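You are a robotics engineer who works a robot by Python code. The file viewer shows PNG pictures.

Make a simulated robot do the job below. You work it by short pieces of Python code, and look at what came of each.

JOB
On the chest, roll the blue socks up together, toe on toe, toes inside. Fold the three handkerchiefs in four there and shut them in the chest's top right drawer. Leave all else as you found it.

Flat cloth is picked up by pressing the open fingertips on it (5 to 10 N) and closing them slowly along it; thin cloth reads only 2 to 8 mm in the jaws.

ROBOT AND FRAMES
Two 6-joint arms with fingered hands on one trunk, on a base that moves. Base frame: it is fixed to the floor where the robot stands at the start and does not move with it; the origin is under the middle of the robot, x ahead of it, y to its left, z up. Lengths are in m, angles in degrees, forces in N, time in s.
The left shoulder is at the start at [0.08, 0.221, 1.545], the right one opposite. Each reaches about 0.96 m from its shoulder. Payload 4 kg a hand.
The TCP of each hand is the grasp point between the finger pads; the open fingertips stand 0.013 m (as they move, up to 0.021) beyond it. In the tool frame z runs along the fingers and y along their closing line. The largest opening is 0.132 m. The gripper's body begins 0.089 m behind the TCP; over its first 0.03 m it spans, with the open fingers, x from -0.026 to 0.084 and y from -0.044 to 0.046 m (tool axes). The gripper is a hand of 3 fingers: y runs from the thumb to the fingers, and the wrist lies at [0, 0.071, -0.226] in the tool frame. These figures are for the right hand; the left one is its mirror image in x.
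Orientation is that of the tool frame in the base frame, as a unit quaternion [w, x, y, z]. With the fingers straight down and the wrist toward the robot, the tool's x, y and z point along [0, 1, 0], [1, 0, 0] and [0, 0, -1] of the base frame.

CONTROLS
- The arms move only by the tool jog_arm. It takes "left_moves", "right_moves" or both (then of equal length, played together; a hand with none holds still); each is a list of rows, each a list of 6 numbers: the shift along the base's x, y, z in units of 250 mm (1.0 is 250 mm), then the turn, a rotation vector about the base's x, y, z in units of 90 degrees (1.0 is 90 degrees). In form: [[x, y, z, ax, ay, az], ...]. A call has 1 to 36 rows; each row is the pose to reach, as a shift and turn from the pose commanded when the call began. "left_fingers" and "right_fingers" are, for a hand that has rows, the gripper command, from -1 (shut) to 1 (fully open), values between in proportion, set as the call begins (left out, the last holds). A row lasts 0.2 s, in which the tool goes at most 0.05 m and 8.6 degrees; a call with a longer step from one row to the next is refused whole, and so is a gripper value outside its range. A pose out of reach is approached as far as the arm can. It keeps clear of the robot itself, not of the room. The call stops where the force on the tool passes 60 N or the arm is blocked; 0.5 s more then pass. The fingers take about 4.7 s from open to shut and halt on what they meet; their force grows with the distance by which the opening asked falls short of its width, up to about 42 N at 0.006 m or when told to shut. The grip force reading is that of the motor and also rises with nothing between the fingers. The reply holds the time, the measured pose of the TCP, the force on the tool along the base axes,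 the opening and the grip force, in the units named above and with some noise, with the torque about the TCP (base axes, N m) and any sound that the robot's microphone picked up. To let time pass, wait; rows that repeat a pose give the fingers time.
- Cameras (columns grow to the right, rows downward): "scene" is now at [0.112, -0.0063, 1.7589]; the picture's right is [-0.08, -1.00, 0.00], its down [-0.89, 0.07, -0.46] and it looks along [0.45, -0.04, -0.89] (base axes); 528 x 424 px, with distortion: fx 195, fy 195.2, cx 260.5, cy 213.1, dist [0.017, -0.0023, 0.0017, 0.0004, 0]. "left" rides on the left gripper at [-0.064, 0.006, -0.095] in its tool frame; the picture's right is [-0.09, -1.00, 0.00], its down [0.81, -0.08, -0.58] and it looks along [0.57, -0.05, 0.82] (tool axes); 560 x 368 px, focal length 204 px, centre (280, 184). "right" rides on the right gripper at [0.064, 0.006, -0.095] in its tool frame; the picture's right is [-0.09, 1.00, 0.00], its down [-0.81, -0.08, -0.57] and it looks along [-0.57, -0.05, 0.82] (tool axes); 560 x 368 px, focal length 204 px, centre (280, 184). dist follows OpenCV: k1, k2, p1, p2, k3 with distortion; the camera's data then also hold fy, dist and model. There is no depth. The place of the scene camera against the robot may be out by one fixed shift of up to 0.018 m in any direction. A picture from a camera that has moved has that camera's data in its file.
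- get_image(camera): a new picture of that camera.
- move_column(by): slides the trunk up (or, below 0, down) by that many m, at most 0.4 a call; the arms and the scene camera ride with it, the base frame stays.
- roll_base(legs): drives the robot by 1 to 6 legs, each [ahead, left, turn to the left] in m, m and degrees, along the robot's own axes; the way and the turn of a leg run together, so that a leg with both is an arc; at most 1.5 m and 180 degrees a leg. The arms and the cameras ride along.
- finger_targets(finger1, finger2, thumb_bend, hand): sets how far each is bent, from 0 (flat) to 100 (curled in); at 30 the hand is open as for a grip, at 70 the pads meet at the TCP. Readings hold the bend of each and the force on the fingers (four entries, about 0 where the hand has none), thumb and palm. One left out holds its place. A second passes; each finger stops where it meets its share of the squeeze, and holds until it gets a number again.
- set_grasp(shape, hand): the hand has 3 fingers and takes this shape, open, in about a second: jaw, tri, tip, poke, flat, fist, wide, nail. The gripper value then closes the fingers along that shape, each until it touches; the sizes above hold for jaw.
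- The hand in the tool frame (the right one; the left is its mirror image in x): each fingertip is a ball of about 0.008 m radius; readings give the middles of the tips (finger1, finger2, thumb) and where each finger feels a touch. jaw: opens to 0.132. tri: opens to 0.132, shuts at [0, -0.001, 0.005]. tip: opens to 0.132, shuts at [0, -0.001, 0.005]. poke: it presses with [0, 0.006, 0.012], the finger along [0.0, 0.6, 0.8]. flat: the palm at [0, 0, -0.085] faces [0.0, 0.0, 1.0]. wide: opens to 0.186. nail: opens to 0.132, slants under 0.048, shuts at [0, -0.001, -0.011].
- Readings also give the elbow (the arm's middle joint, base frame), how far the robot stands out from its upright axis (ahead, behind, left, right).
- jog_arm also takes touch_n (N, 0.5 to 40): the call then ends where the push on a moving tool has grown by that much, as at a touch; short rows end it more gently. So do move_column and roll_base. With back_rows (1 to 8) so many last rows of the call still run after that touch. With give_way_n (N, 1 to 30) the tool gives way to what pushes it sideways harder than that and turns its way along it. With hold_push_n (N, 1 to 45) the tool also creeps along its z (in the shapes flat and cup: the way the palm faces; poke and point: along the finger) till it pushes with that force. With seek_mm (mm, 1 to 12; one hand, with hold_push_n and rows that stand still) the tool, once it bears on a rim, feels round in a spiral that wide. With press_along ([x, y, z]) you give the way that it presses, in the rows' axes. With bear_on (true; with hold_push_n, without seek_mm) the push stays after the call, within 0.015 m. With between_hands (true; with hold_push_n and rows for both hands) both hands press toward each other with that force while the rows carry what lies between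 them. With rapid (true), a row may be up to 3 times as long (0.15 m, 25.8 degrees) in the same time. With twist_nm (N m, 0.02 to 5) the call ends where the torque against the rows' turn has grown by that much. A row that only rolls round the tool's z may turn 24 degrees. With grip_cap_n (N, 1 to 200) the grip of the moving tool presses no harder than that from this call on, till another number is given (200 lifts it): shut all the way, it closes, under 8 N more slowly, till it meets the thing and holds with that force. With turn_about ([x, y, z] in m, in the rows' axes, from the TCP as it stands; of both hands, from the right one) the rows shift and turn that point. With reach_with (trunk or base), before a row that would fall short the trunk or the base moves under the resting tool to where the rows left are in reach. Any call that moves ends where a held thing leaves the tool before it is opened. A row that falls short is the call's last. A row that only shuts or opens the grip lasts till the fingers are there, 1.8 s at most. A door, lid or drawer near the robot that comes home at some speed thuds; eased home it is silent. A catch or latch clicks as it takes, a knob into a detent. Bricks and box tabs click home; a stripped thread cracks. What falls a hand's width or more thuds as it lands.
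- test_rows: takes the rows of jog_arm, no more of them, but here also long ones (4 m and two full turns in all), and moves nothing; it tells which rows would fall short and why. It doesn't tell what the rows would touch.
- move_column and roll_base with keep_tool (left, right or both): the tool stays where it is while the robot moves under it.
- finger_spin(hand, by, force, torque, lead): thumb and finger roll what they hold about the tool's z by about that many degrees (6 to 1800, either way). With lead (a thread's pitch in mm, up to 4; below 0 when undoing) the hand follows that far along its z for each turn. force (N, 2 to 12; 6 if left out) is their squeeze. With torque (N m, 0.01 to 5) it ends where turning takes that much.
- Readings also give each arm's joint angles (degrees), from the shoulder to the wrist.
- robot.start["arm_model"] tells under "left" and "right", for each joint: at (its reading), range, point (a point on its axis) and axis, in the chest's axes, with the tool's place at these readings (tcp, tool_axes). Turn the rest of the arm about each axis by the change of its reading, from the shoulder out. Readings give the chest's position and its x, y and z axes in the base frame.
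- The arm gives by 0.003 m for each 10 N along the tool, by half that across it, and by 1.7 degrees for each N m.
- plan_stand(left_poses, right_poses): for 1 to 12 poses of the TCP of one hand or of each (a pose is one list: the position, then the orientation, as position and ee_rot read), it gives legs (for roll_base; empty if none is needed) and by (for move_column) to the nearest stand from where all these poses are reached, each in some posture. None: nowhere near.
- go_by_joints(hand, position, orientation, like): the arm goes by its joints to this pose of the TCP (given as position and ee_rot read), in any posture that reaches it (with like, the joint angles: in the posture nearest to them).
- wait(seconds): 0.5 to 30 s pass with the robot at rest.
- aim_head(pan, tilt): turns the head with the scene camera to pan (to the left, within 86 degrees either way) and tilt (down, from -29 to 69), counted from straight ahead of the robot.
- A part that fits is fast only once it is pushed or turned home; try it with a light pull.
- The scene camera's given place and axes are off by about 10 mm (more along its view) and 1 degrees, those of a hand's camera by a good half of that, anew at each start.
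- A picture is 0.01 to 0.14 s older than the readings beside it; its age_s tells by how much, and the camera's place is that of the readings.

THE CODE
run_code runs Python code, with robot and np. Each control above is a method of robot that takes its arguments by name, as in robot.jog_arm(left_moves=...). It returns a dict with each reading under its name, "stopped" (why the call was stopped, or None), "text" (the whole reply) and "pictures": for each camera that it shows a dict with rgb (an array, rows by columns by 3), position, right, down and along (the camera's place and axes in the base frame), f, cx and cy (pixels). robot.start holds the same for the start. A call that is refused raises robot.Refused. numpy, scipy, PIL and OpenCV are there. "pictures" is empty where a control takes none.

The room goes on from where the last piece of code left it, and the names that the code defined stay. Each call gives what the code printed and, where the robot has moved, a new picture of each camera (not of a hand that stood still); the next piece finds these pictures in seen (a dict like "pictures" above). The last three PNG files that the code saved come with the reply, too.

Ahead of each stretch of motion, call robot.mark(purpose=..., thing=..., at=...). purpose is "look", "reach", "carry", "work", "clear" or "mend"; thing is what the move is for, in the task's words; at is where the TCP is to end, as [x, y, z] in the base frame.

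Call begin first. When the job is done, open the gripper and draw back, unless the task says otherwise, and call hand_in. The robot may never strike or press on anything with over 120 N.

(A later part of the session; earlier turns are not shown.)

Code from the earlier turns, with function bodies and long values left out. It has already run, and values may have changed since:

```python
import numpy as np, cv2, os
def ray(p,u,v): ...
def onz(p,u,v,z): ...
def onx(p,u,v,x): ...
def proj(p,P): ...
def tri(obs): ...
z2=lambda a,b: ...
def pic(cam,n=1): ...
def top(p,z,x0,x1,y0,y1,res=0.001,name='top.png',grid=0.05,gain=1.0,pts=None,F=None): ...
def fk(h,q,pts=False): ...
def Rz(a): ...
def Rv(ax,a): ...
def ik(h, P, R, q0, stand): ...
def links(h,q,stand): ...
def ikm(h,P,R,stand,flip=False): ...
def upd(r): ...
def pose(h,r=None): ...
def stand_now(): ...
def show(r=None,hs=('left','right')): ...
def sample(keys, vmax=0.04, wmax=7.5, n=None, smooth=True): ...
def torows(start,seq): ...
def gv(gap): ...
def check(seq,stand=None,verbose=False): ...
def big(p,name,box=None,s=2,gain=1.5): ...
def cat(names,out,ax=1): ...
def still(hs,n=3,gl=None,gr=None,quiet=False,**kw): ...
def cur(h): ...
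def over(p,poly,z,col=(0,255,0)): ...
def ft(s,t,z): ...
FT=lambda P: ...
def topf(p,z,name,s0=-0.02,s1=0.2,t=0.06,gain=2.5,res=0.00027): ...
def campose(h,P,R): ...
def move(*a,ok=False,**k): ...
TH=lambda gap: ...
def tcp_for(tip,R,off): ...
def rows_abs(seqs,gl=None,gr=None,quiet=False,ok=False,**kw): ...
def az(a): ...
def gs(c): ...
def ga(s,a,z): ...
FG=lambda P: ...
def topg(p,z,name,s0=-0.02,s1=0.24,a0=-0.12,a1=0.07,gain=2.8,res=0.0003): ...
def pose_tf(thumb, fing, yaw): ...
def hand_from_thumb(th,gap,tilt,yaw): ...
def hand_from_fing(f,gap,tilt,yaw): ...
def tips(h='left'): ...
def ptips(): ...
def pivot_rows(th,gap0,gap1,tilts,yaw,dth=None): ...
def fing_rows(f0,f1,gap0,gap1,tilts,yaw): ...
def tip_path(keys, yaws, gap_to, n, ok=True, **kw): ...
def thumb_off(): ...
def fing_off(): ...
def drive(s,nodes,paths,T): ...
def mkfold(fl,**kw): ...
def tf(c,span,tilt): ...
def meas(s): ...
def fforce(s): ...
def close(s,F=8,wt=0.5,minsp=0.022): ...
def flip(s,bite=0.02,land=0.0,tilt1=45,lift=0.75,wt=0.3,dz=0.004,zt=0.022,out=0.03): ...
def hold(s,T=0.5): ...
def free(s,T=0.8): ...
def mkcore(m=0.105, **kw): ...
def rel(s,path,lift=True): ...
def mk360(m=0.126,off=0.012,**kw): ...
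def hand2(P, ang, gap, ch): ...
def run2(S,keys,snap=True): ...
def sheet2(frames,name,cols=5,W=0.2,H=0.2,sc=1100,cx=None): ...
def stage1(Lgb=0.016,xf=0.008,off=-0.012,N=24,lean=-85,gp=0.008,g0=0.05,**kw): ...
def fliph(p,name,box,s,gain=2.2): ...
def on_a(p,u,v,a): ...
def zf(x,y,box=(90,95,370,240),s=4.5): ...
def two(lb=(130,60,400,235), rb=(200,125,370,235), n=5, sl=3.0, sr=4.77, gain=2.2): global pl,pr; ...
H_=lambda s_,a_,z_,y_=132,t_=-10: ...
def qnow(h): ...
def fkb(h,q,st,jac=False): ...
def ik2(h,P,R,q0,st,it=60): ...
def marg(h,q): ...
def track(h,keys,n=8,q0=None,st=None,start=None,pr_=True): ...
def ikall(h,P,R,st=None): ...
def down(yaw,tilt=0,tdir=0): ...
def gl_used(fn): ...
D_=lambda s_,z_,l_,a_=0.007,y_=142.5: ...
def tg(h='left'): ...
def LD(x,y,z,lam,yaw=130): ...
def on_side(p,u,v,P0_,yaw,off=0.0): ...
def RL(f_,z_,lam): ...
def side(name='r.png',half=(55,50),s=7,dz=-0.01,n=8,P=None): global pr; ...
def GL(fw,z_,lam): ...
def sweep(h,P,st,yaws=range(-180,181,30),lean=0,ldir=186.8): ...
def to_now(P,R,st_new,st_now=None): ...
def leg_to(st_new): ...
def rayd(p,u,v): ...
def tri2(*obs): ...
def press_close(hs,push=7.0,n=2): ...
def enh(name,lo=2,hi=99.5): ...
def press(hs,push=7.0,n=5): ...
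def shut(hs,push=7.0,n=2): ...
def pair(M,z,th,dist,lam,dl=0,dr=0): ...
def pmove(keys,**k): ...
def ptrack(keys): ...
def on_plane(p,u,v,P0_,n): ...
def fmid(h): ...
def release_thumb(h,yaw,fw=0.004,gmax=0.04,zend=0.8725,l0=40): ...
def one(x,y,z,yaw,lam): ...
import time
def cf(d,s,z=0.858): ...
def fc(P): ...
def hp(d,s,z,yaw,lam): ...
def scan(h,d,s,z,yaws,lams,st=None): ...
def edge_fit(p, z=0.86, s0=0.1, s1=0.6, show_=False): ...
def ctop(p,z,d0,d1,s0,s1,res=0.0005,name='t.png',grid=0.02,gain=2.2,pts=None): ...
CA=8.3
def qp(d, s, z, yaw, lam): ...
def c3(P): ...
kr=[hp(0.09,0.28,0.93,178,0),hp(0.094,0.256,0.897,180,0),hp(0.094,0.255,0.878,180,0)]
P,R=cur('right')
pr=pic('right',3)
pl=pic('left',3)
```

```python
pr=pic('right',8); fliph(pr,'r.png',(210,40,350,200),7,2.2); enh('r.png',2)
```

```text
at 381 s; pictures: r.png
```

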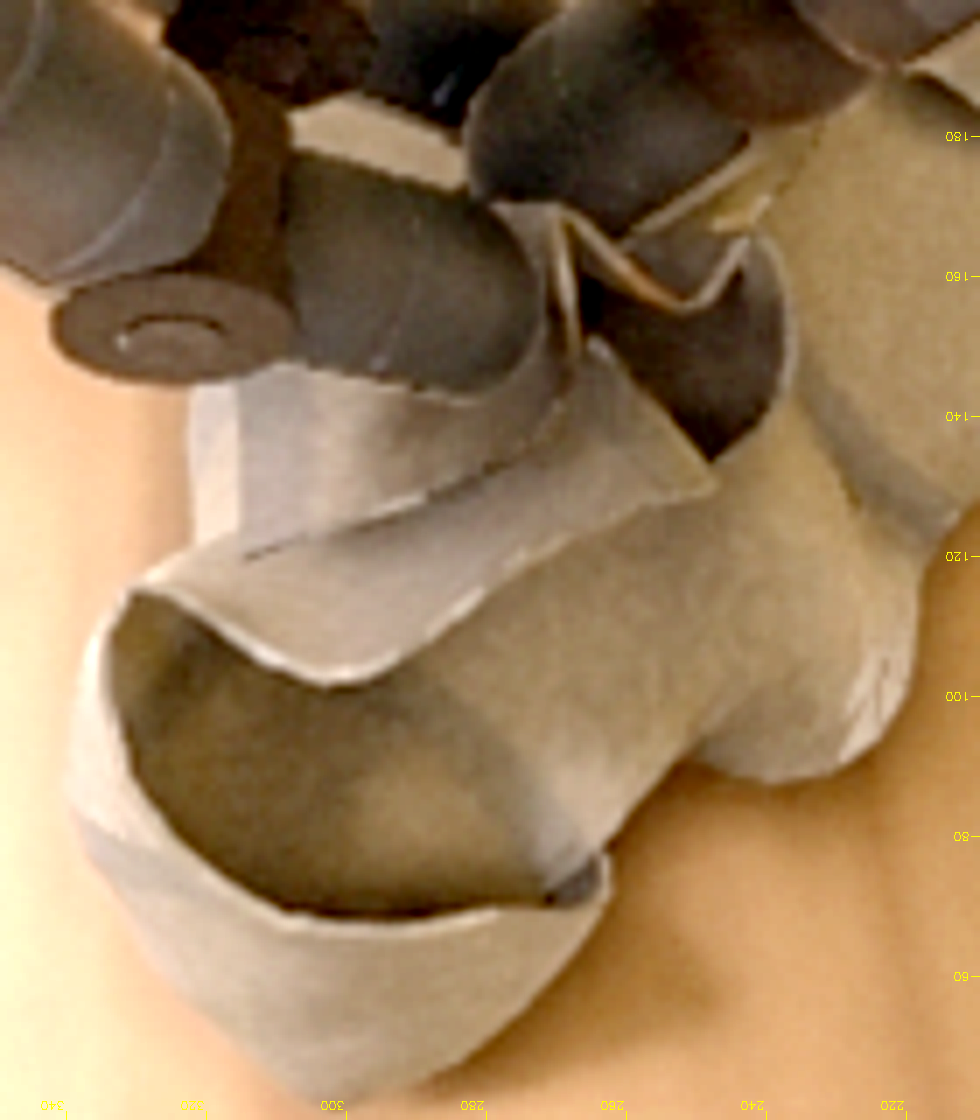

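```python
kl=[qp(0.08,0.14,1.0,112,38),qp(0.12,0.225,1.10,125,42)]
kr=[qp(0.09,0.31,1.0,178,18),qp(0.12,0.396,1.10,176,40)]
track('left',kl); track('right',kr)
robot.mark(purpose='mend',thing='white handkerchief',at=list(kr[-1][0]))
r=move(kl,kr,vmax=0.03,hold=2)
time.sleep(0.8)
pr=pic('right',2); pl=pic('left',2); ps=pic('scene',3)
big(pr,'r.png',None,2,2.2); big(pl,'l.png',None,2,2.2); big(ps,'s.png',(190,160,310,250),8,2.0)
```

```text
left [0.595 0.516 1.004] [ 29  -5 109  80 -99 102] err 0.000 dq 3 margin 7 elbow [0.22 0.48 1.09] wrist [0.5  0.68 1.14]
   left [0.646 0.437 1.104] [ 13  -8 126  71 -74 123] err 0.000 dq 3 margin 19 elbow [0.21 0.48 1.09] wrist [0.51 0.59 1.22]
   right [0.629 0.346 1.005] [ -46   -1  114  -40  -71 -135] err 0.000 dq 3 margin 33 elbow [0.29 0.07 1.1 ] wrist [0.49 0.33 1.2 ]
   right [0.67  0.265 1.104] [ -39  -10  130  -52  -57 -136] err 0.000 dq 2 margin 17 elbow [0.25 0.02 1.09] wrist [0.47 0.25 1.23]
t 383.6 stopped None stand [0.1717, 0.2496, 7.0] 1.4703
  left [0.6454 0.437  1.1029] yaw 133 z [ 0.46 -0.49 -0.74] F [-1.2, -0.6, -1.8] gap 0.0 gf 20.5 ff [0.0, 0.0, 0.0, 0.0, 0.0, 0.0] q [13.5, -8.1, 0.0, 126.6, 71.4, -74.2, 122.8]
  right [0.6695 0.2644 1.1036] yaw -176 z [ 0.64  0.05 -0.77] F [0.1, 0.7, -0.2] gap 0.0022 gf 19.8 ff [0.1, 0.1, 0.0, 0.1, 0.0, 0.0] q [-39.5, -10.3, 0.0, 130.2, -51.5, -56.8, -136.1]
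at 385 s; pictures: scene, right, left, r.png, l.png, s.png
```

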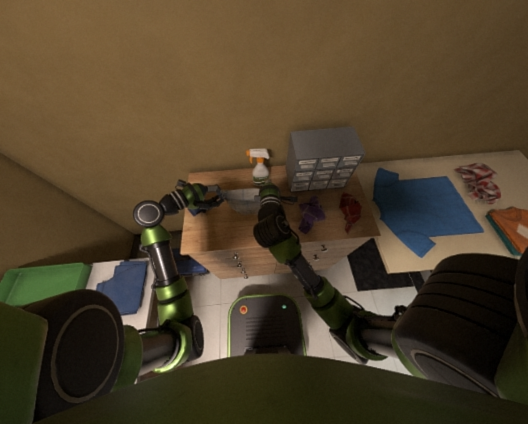

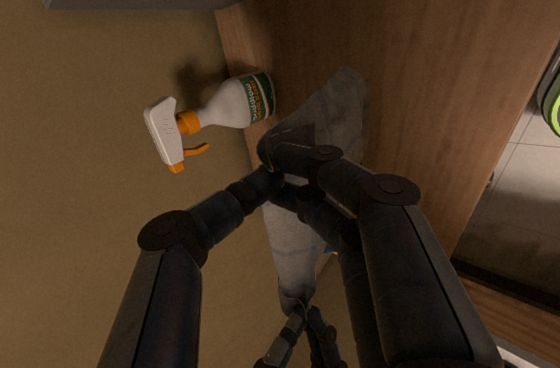

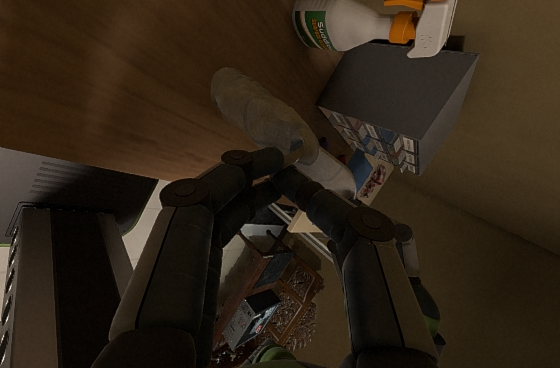

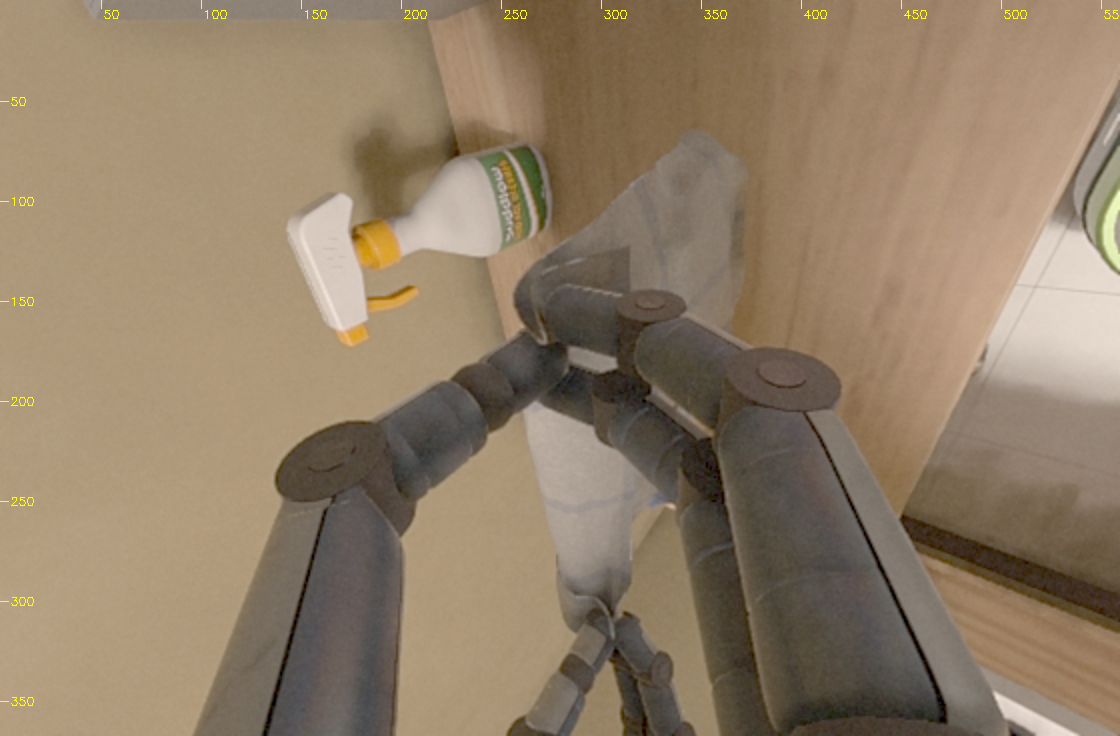

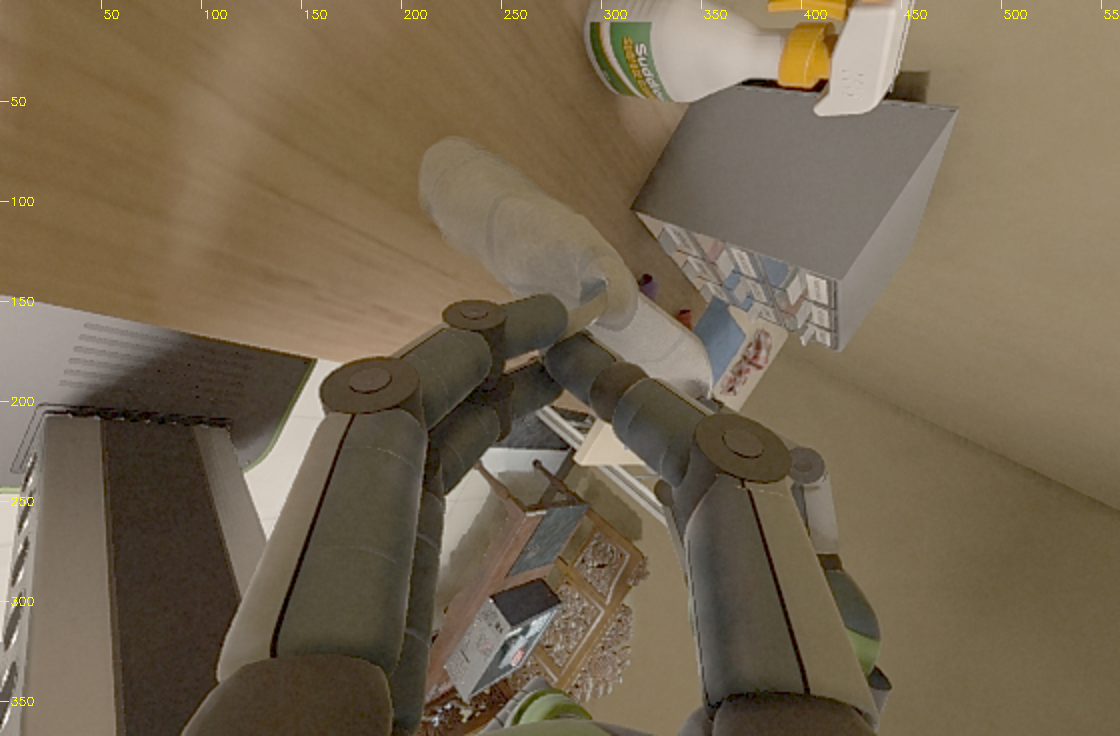

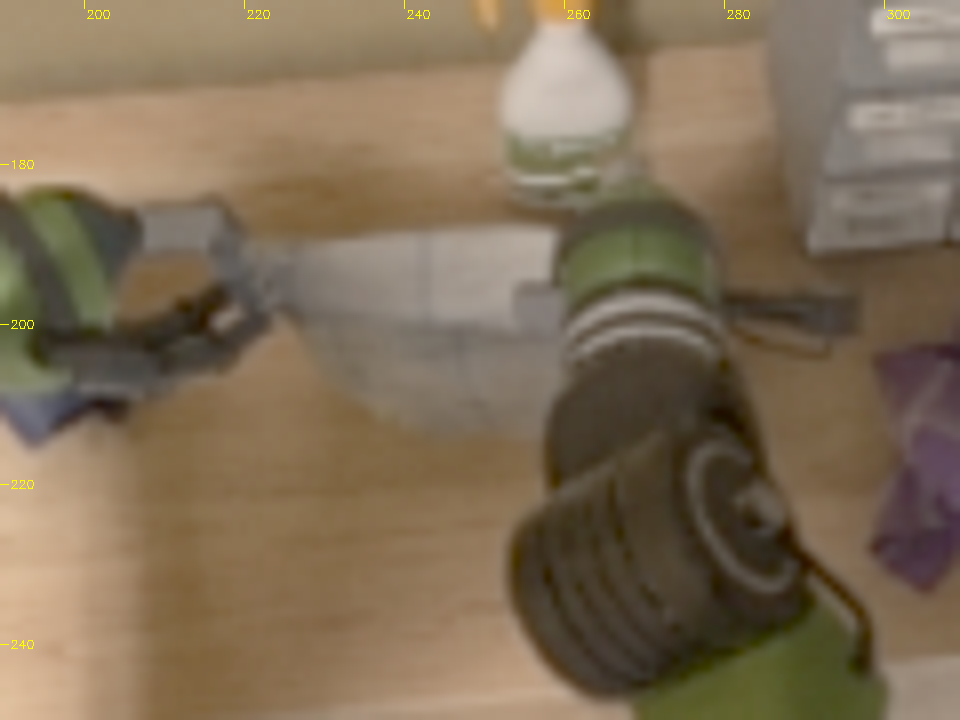

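```python
pr=pic('right',5); pl=pic('left',5); ps=pic('scene',5)
for nm,P in (('D',cf(0.13,0.20,0.87)),('A',cf(0.13,0.43,0.87)),('midL',cf(0.13,0.20,0.98)),('midR',cf(0.13,0.43,0.98)),('C',cf(0.13,0.20,1.09)),('B',cf(0.13,0.43,1.09))):
    print(nm,'scene',proj(ps,P[None])[0].round(0),'L',proj(pl,P[None])[0].round(0),'R',proj(pr,P[None])[0].round(0))
big(pr,'r.png',(240,50,400,330),4,2.2); enh('r.png',5); big(pl,'l.png',(190,50,380,220),6,2.2); enh('l.png',5)
```

```text
D scene [220. 219.] L [137.  69.] R [373. 207.]
A scene [269. 215.] L [263. 143.] R [392.  58.]
midL scene [215. 208.] L [172.  90.] R [345. 249.]
midR scene [271. 203.] L [303. 166.] R [353.  74.]
C scene [209. 193.] L [252. 137.] R [303. 314.]
B scene [272. 188.] L [360. 199.] R [267. 110.]
at 386 s; pictures: r.png, l.png
```

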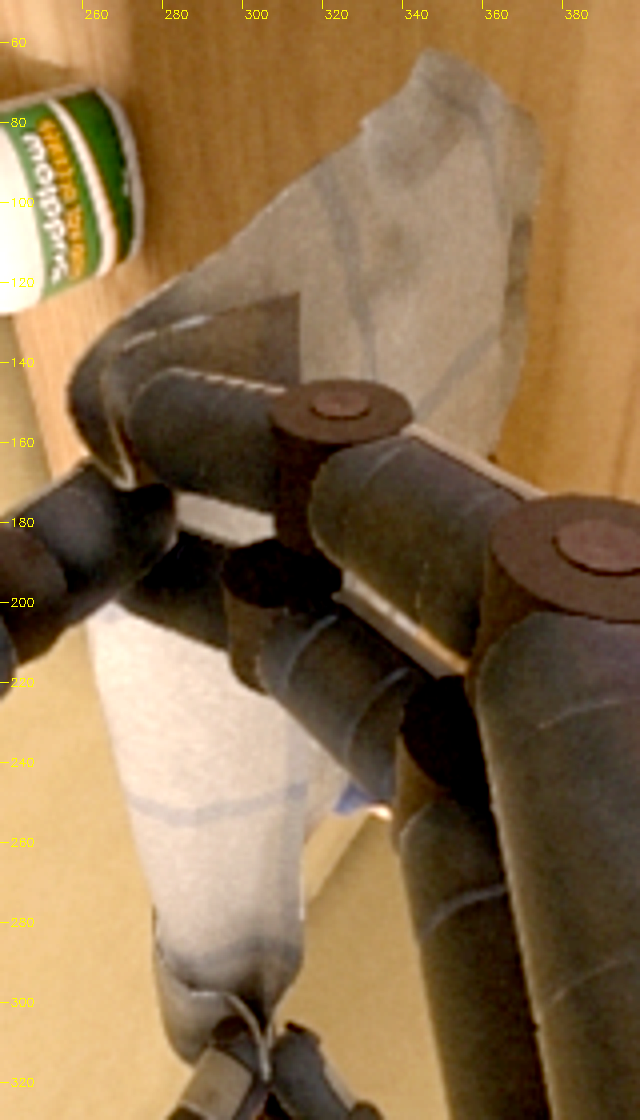

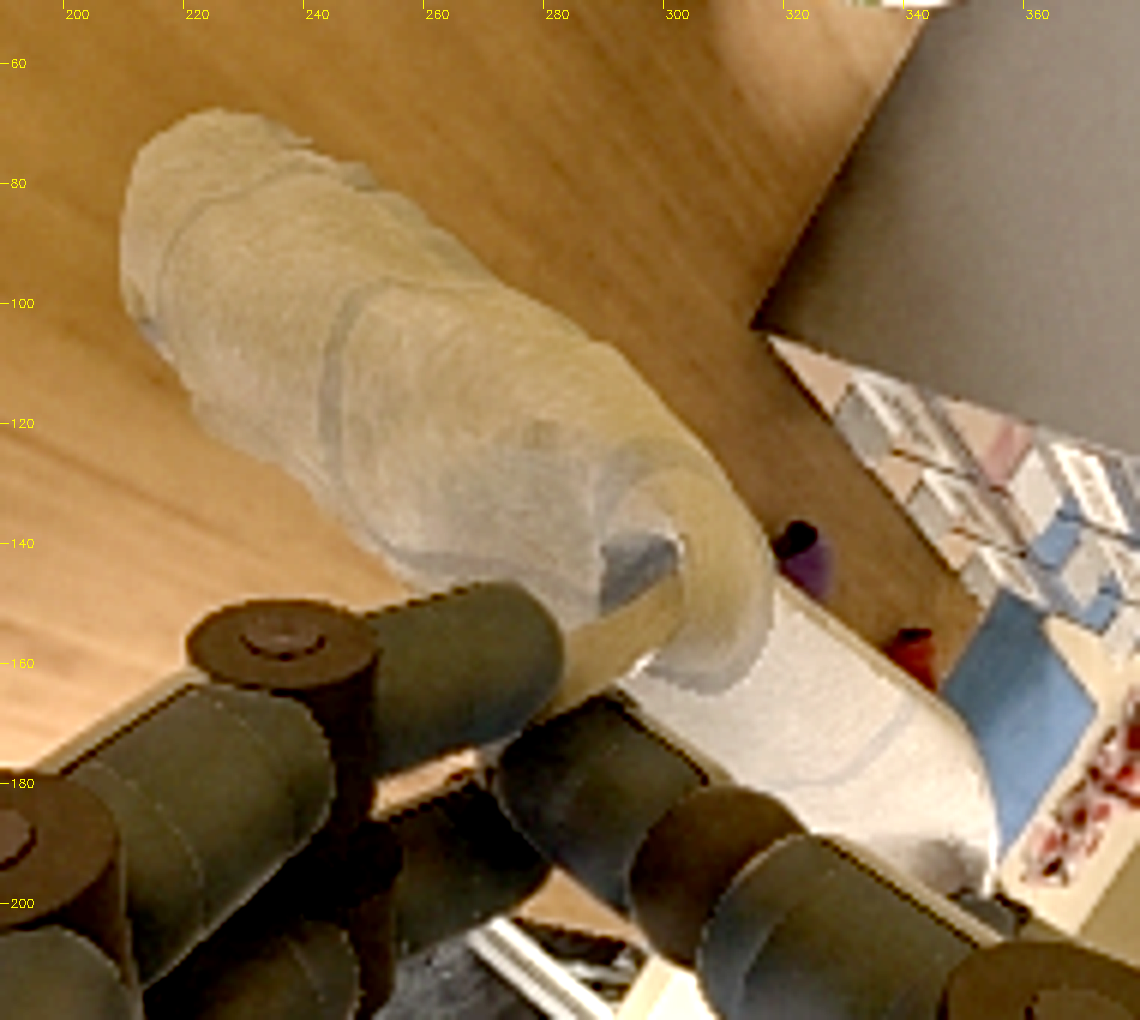

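```python
kl=[qp(0.17,0.227,1.04,122,32),qp(0.12,0.228,0.96,118,22),qp(0.02,0.228,0.90,112,15)]
kr=[qp(0.17,0.398,1.04,176,28),qp(0.12,0.399,0.96,176,20),qp(0.02,0.399,0.90,176,15)]
track('left',kl); track('right',kr)
robot.mark(purpose='mend',thing='white handkerchief',at=list(kr[-1][0]))
r=move(kl,kr,vmax=0.028)
pr=pic('right',3); pl=pic('left',3); ps=pic('scene',5)
big(pr,'r.png',None,2,2.2); big(pl,'l.png',None,2,2.2); big(ps,'s.png',(190,170,310,260),8,2.0)
```

```text
left [0.696 0.442 1.044] [  8   1 112  63 -76 121] err 0.000 dq 2 margin 23 elbow [0.26 0.49 1.1 ] wrist [0.58 0.58 1.2 ]
   left [0.648 0.433 0.965] [  5  -5 110  56 -77 115] err 0.000 dq 1 margin 35 elbow [0.23 0.48 1.09] wrist [0.56 0.55 1.15]
   left [0.549 0.418 0.905] [  3 -17 114  52 -78 107] err 0.000 dq 2 margin 33 elbow [0.15 0.47 1.1 ] wrist [0.49 0.53 1.1 ]
   right [0.72  0.271 1.044] [ -31   -1  117  -37  -58 -144] err 0.000 dq 2 margin 19 elbow [0.3  0.06 1.09] wrist [0.55 0.26 1.21]
   right [0.672 0.262 0.965] [ -32   -7  113  -36  -57 -139] err 0.000 dq 1 margin 29 elbow [0.27 0.04 1.09] wrist [0.53 0.25 1.15]
   right [0.573 0.248 0.905] [ -42  -18  115  -42  -59 -126] err 0.000 dq 2 margin 32 elbow [ 0.22 -0.02  1.1 ] wrist [0.45 0.24 1.1 ]
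t 388.7 stopped None stand [0.1718, 0.2496, 7.0] 1.4703
  left [0.5486 0.4183 0.9039] yaw 121 z [ 0.13 -0.23 -0.96] F [-0.3, -0.8, -0.9] gap 0.0 gf 19.6 ff [0.0, 0.0, 0.1, 0.0, 0.1, 0.1] q [3.6, -17.5, 0.0, 114.2, 52.1, -77.8, 107.2]
  right [0.5732 0.2472 0.904 ] yaw -176 z [ 0.26  0.03 -0.97] F [0.3, 0.1, 0.4] gap 0.0022 gf 20.0 ff [0.0, 0.1, 0.1, 0.0, 0.1, 0.0] q [-41.6, -18.5, 0.0, 115.1, -41.6, -58.6, -125.9]
at 389 s; pictures: scene, right, left, r.png, l.png, s.png
```

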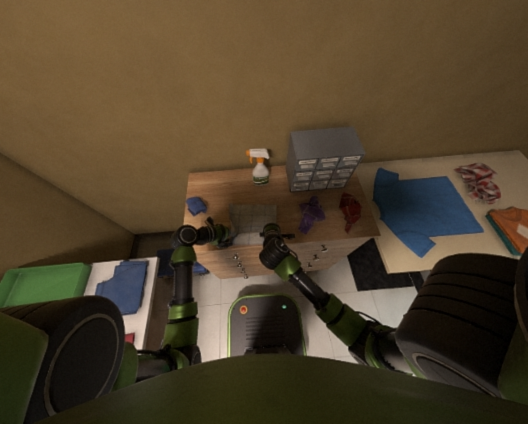

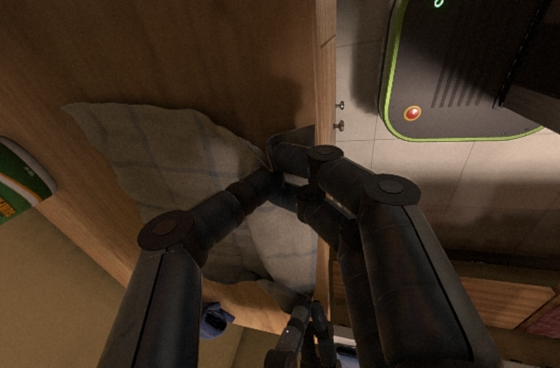

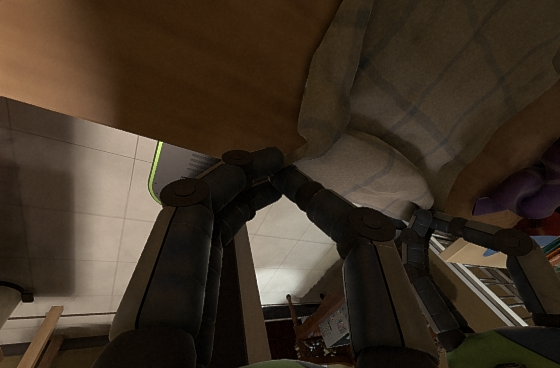

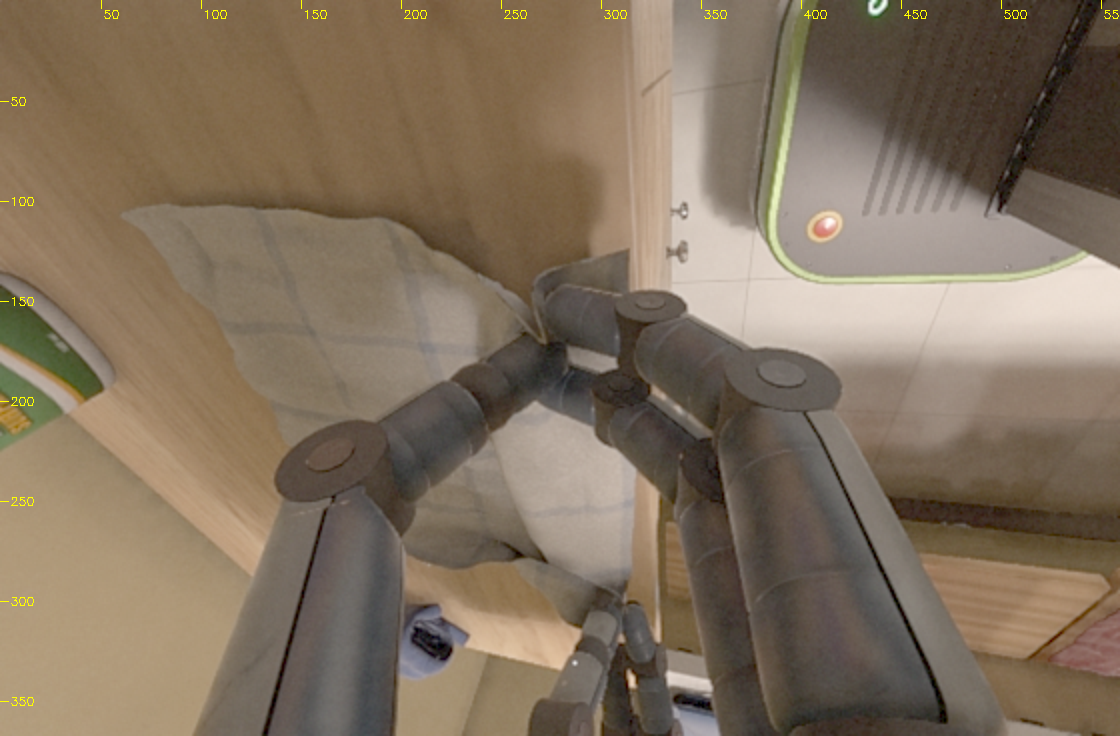

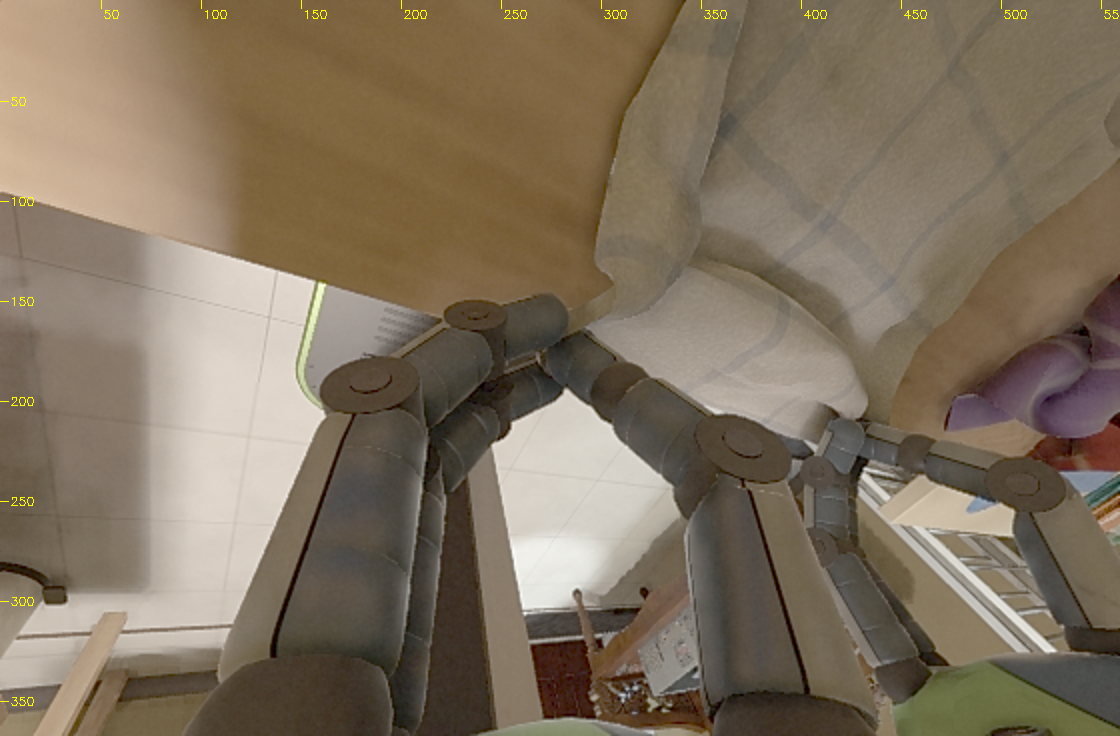

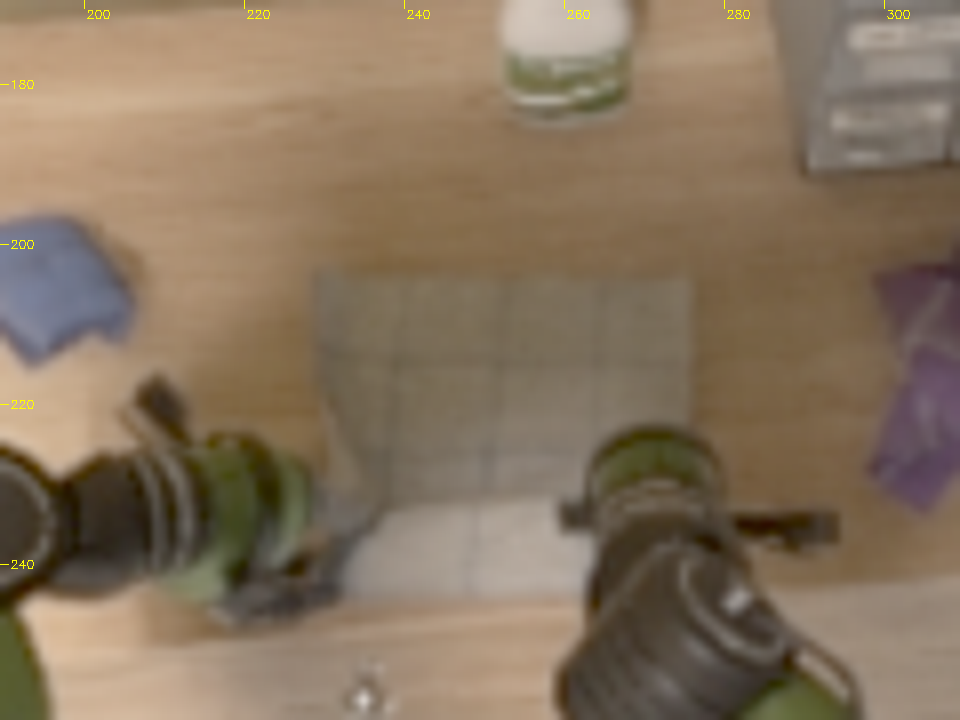

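```python
print('A',c3(onz(pr,61,107,0.861)))
robot.mark(purpose='mend',thing='white handkerchief',at=list(cf(0.02,0.175,0.90)))
kl=[qp(0.022,0.229,0.880,105,4)]; kr=[qp(0.022,0.399,0.878,176,4)]
r=move(kl,kr,vmax=0.02,quiet=True)
kl=[qp(0.022,0.218,0.877,103,0),qp(0.022,0.195,0.877,102,-3),qp(0.022,0.17,0.879,102,-3),qp(0.015,0.15,0.905,108,5)]
r=move(kl,None,gl=0.03,vmax=0.012)
pr=pic('right',3); pl=pic('left',3)
ctop(pl,0.862,-0.06,0.14,0.12,0.44,0.0004,'t.png'); big(pl,'l.png',None,2,2.2); fliph(pr,'r.png',(150,200,400,368),4,2.2)
```

```text
A [0.2302 0.4453 0.861 ]
t 393.2 stopped None stand [0.1717, 0.2496, 7.0] 1.4703
  left [0.5331 0.495  0.9083] yaw 116 z [ 0.04 -0.07 -1.  ] F [-0.2, -0.1, -0.5] gap 0.0305 gf 0.0 ff [0.0, 0.1, 0.1, 0.0, 0.0, 0.0] q [12.4, -14.0, 0.0, 115.4, 44.4, -93.4, 102.8]
at 393 s; pictures: scene, right, left, t.png, l.png, r.png
```

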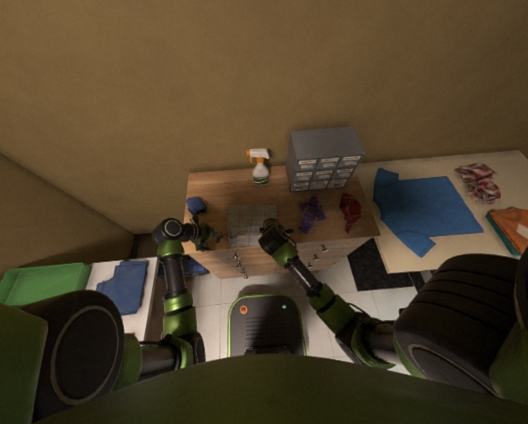

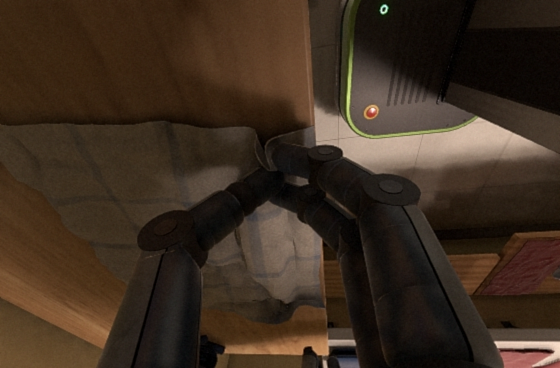

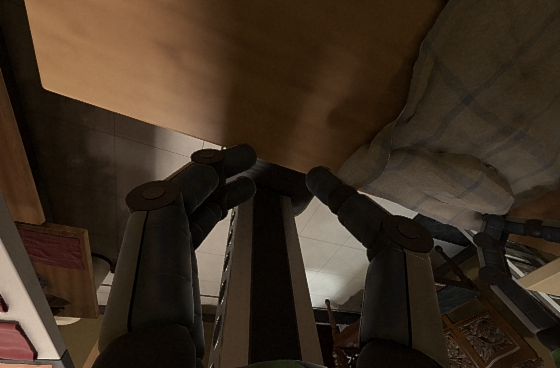

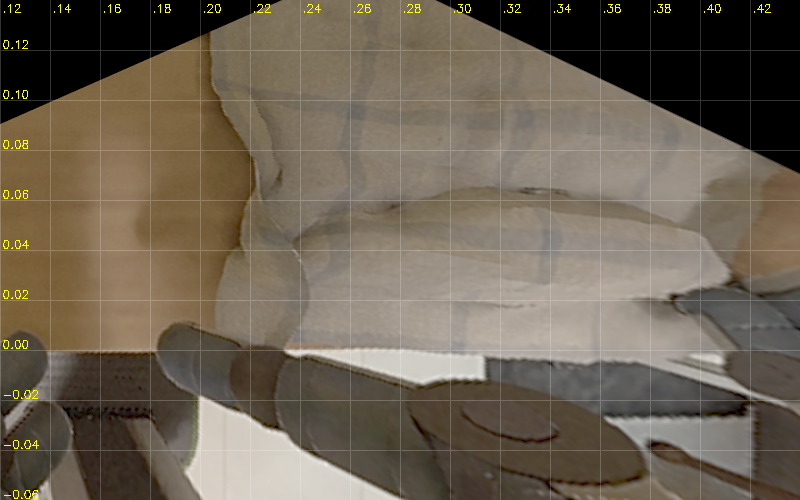

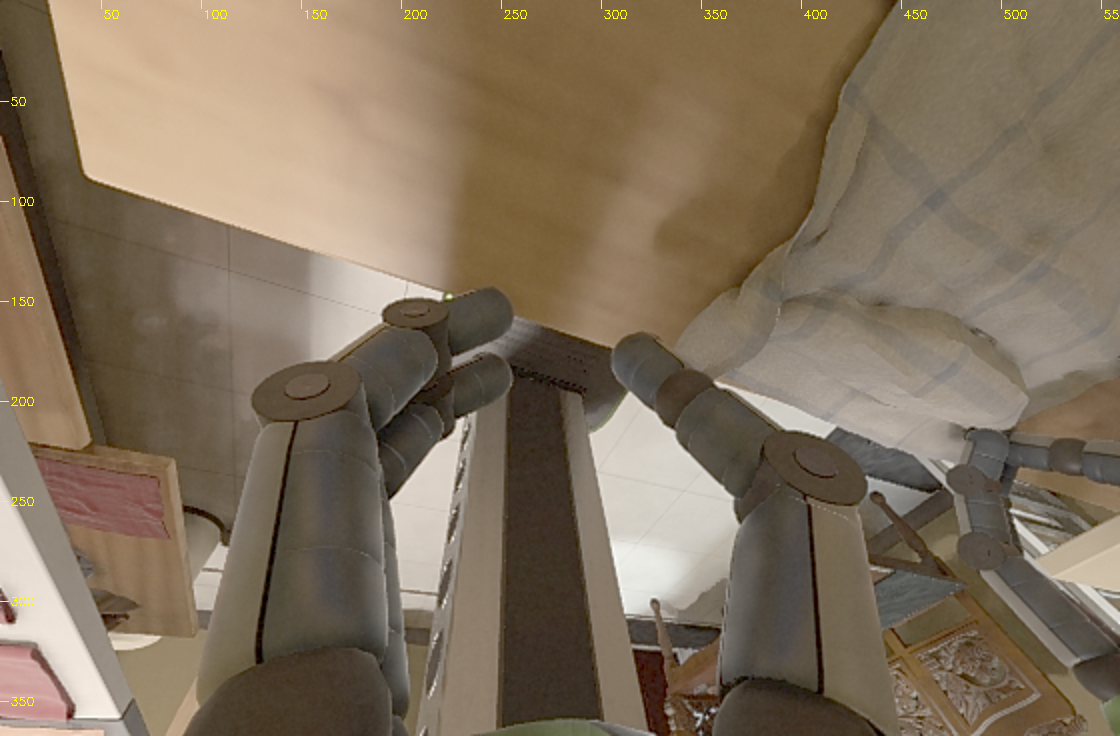

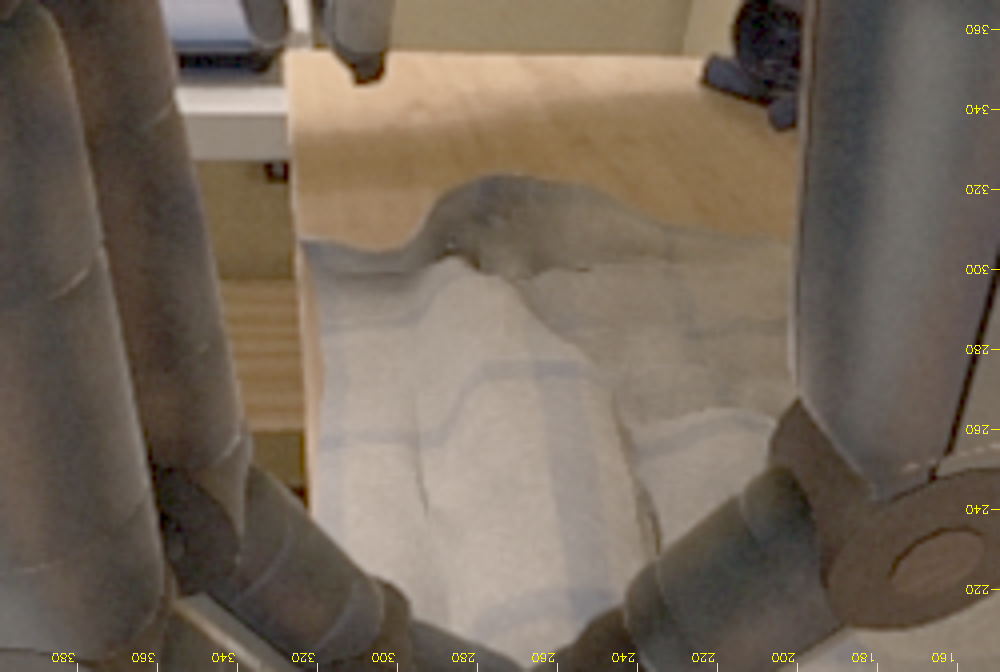

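```python
def hth(d,s,z,gap,tilt,yaw): return hand_from_thumb(cf(d,s,z),gap,tilt,yaw+CA)
robot.mark(purpose='reach',thing='white handkerchief',at=list(hth(0.006,0.226,0.8705,0.05,10,135)[0]))
t0=c3(tips('right')[2]); print(t0)
N=10; sr=[]; sl=[]
from scipy.spatial.transform import Slerp
for k in range(N):
    u=(k+1)/N
    sr.append(hth(t0[0],t0[1],np.interp(u,[0,0.3,1],[t0[2],0.871,0.8705]),min(0.05,0.0056*(k+1)),np.interp(u,[0,0.3,1],[-4,3,5]),176))
seq=sample({'left':[cur('left'),hth(0.03,0.215,0.905,0.05,8,128),hth(0.031,0.228,0.888,0.05,10,135),hth(0.031,0.228,0.8705,0.05,10,135)]},0.03,7.5,N)['left']
print(len(seq))
sr+= [sr[-1]]*(len(seq)-len(sr))
r=rows_abs({'left':seq,'right':sr},gl=0.05,gr=0.05,quiet=True)
press(['left','right'],4.0,3)
pr=pic('right',3); pl=pic('left',3)
ctop(pl,0.862,-0.06,0.14,0.16,0.36,0.0003,'a.png',pts=tips('left')); ctop(pr,0.862,-0.06,0.14,0.28,0.48,0.0003,'b.png',pts=tips('right')); cat(['a.png','b.png'],'t.png')
print([c3(t) for t in tips('left')],[c3(t) for t in tips('right')])
```

```text
[0.027  0.4001 0.8816]
10
pressed {'left': (0.8809, 4.5), 'right': (0.8771, 4.9)}
[array([-0.008 ,  0.1728,  0.8804]), array([-0.024,  0.191,  0.882]), array([0.0309, 0.2279, 0.8712])] [array([-0.0399,  0.4083,  0.8746]), array([-0.0378,  0.3837,  0.8747]), array([0.0262, 0.4005, 0.8697])]
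at 397 s; pictures: scene, right, left, t.png
```

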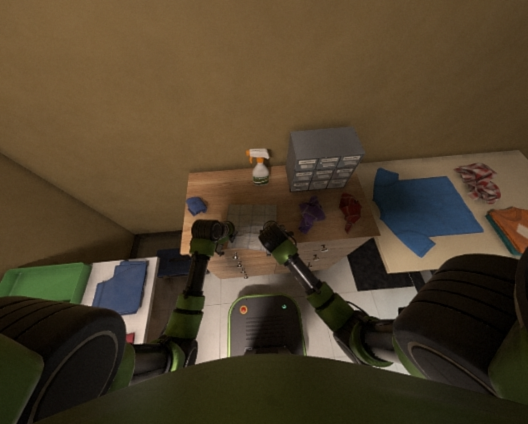

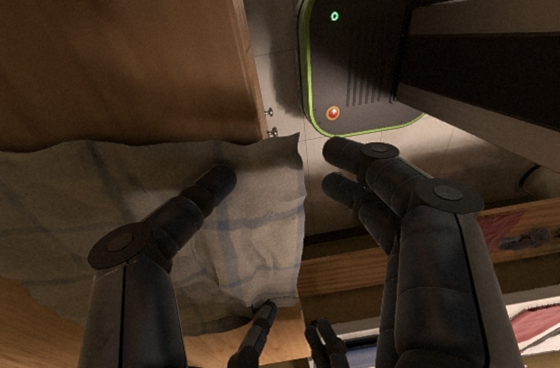

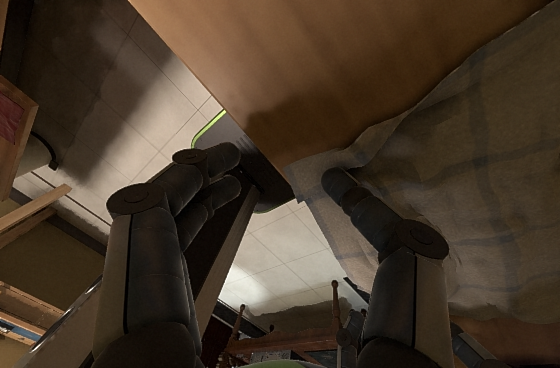

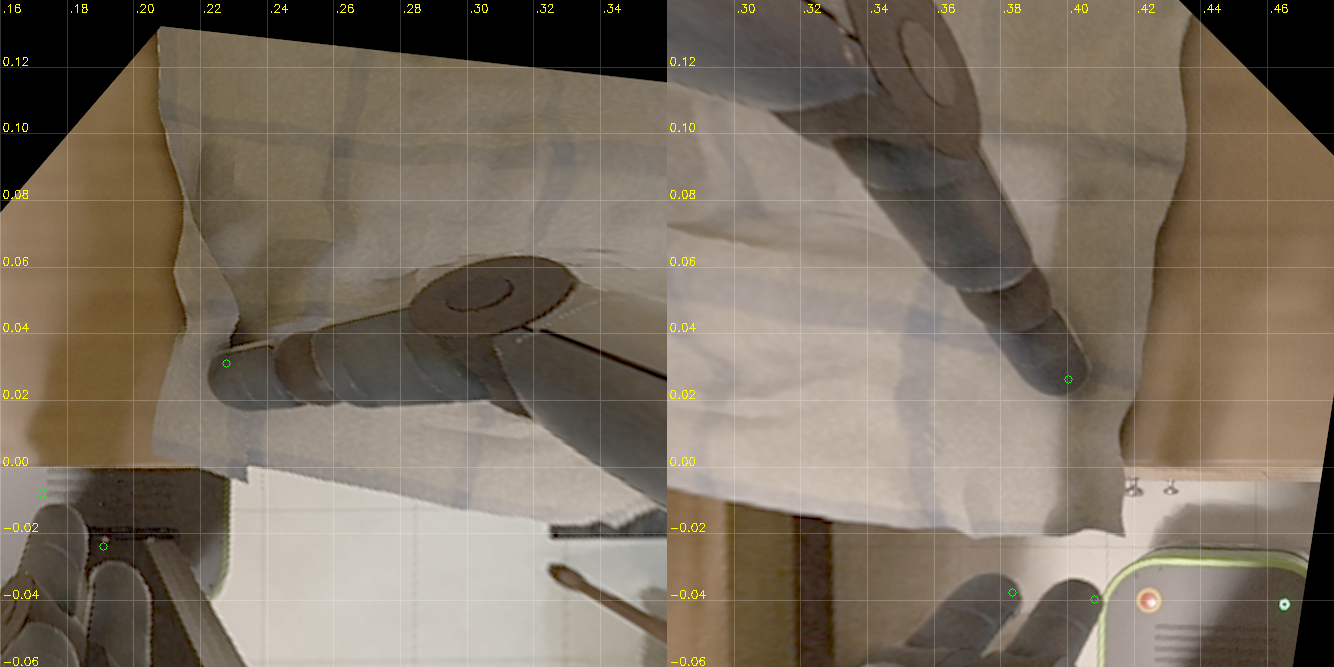

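```python
robot.mark(purpose='mend',thing='white handkerchief',at=list(hth(0.012,0.188,0.873,0.05,10,135)[0]))
kl=[hth(0.038,0.238,0.884,0.05,12,135),hth(0.062,0.246,0.882,0.05,12,135),hth(0.064,0.238,0.873,0.05,12,135),hth(0.04,0.218,0.8725,0.05,12,135),hth(0.018,0.198,0.8725,0.05,12,135),hth(0.012,0.183,0.875,0.05,12,135)]
r=move(kl,None,vmax=0.011)
pr=pic('right',3); pl=pic('left',3)
ctop(pl,0.862,-0.06,0.14,0.14,0.34,0.0003,'a.png',pts=tips('left')); ctop(pr,0.862,-0.06,0.14,0.28,0.48,0.0003,'b.png',pts=tips('right')); cat(['a.png','b.png'],'t.png')
fliph(pr,'r.png',(150,200,400,368),4,2.2)
```

```text
t 400.3 stopped None stand [0.1717, 0.2496, 7.0] 1.4703
  left [0.5089 0.4797 0.8866] yaw 143 z [-0.17  0.12 -0.98] F [-0.7, 0.3, 0.0] gap 0.0498 gf 0.0 ff [0.1, 0.1, 0.0, 0.1, 0.0, 0.0] q [-3.9, -16.8, 0.0, 116.8, 17.9, -78.3, 140.1]
  * right_touch: [-, -, [0.0015, -0.0368, 0.0143]]
at 400 s; pictures: scene, left, t.png, r.png
```

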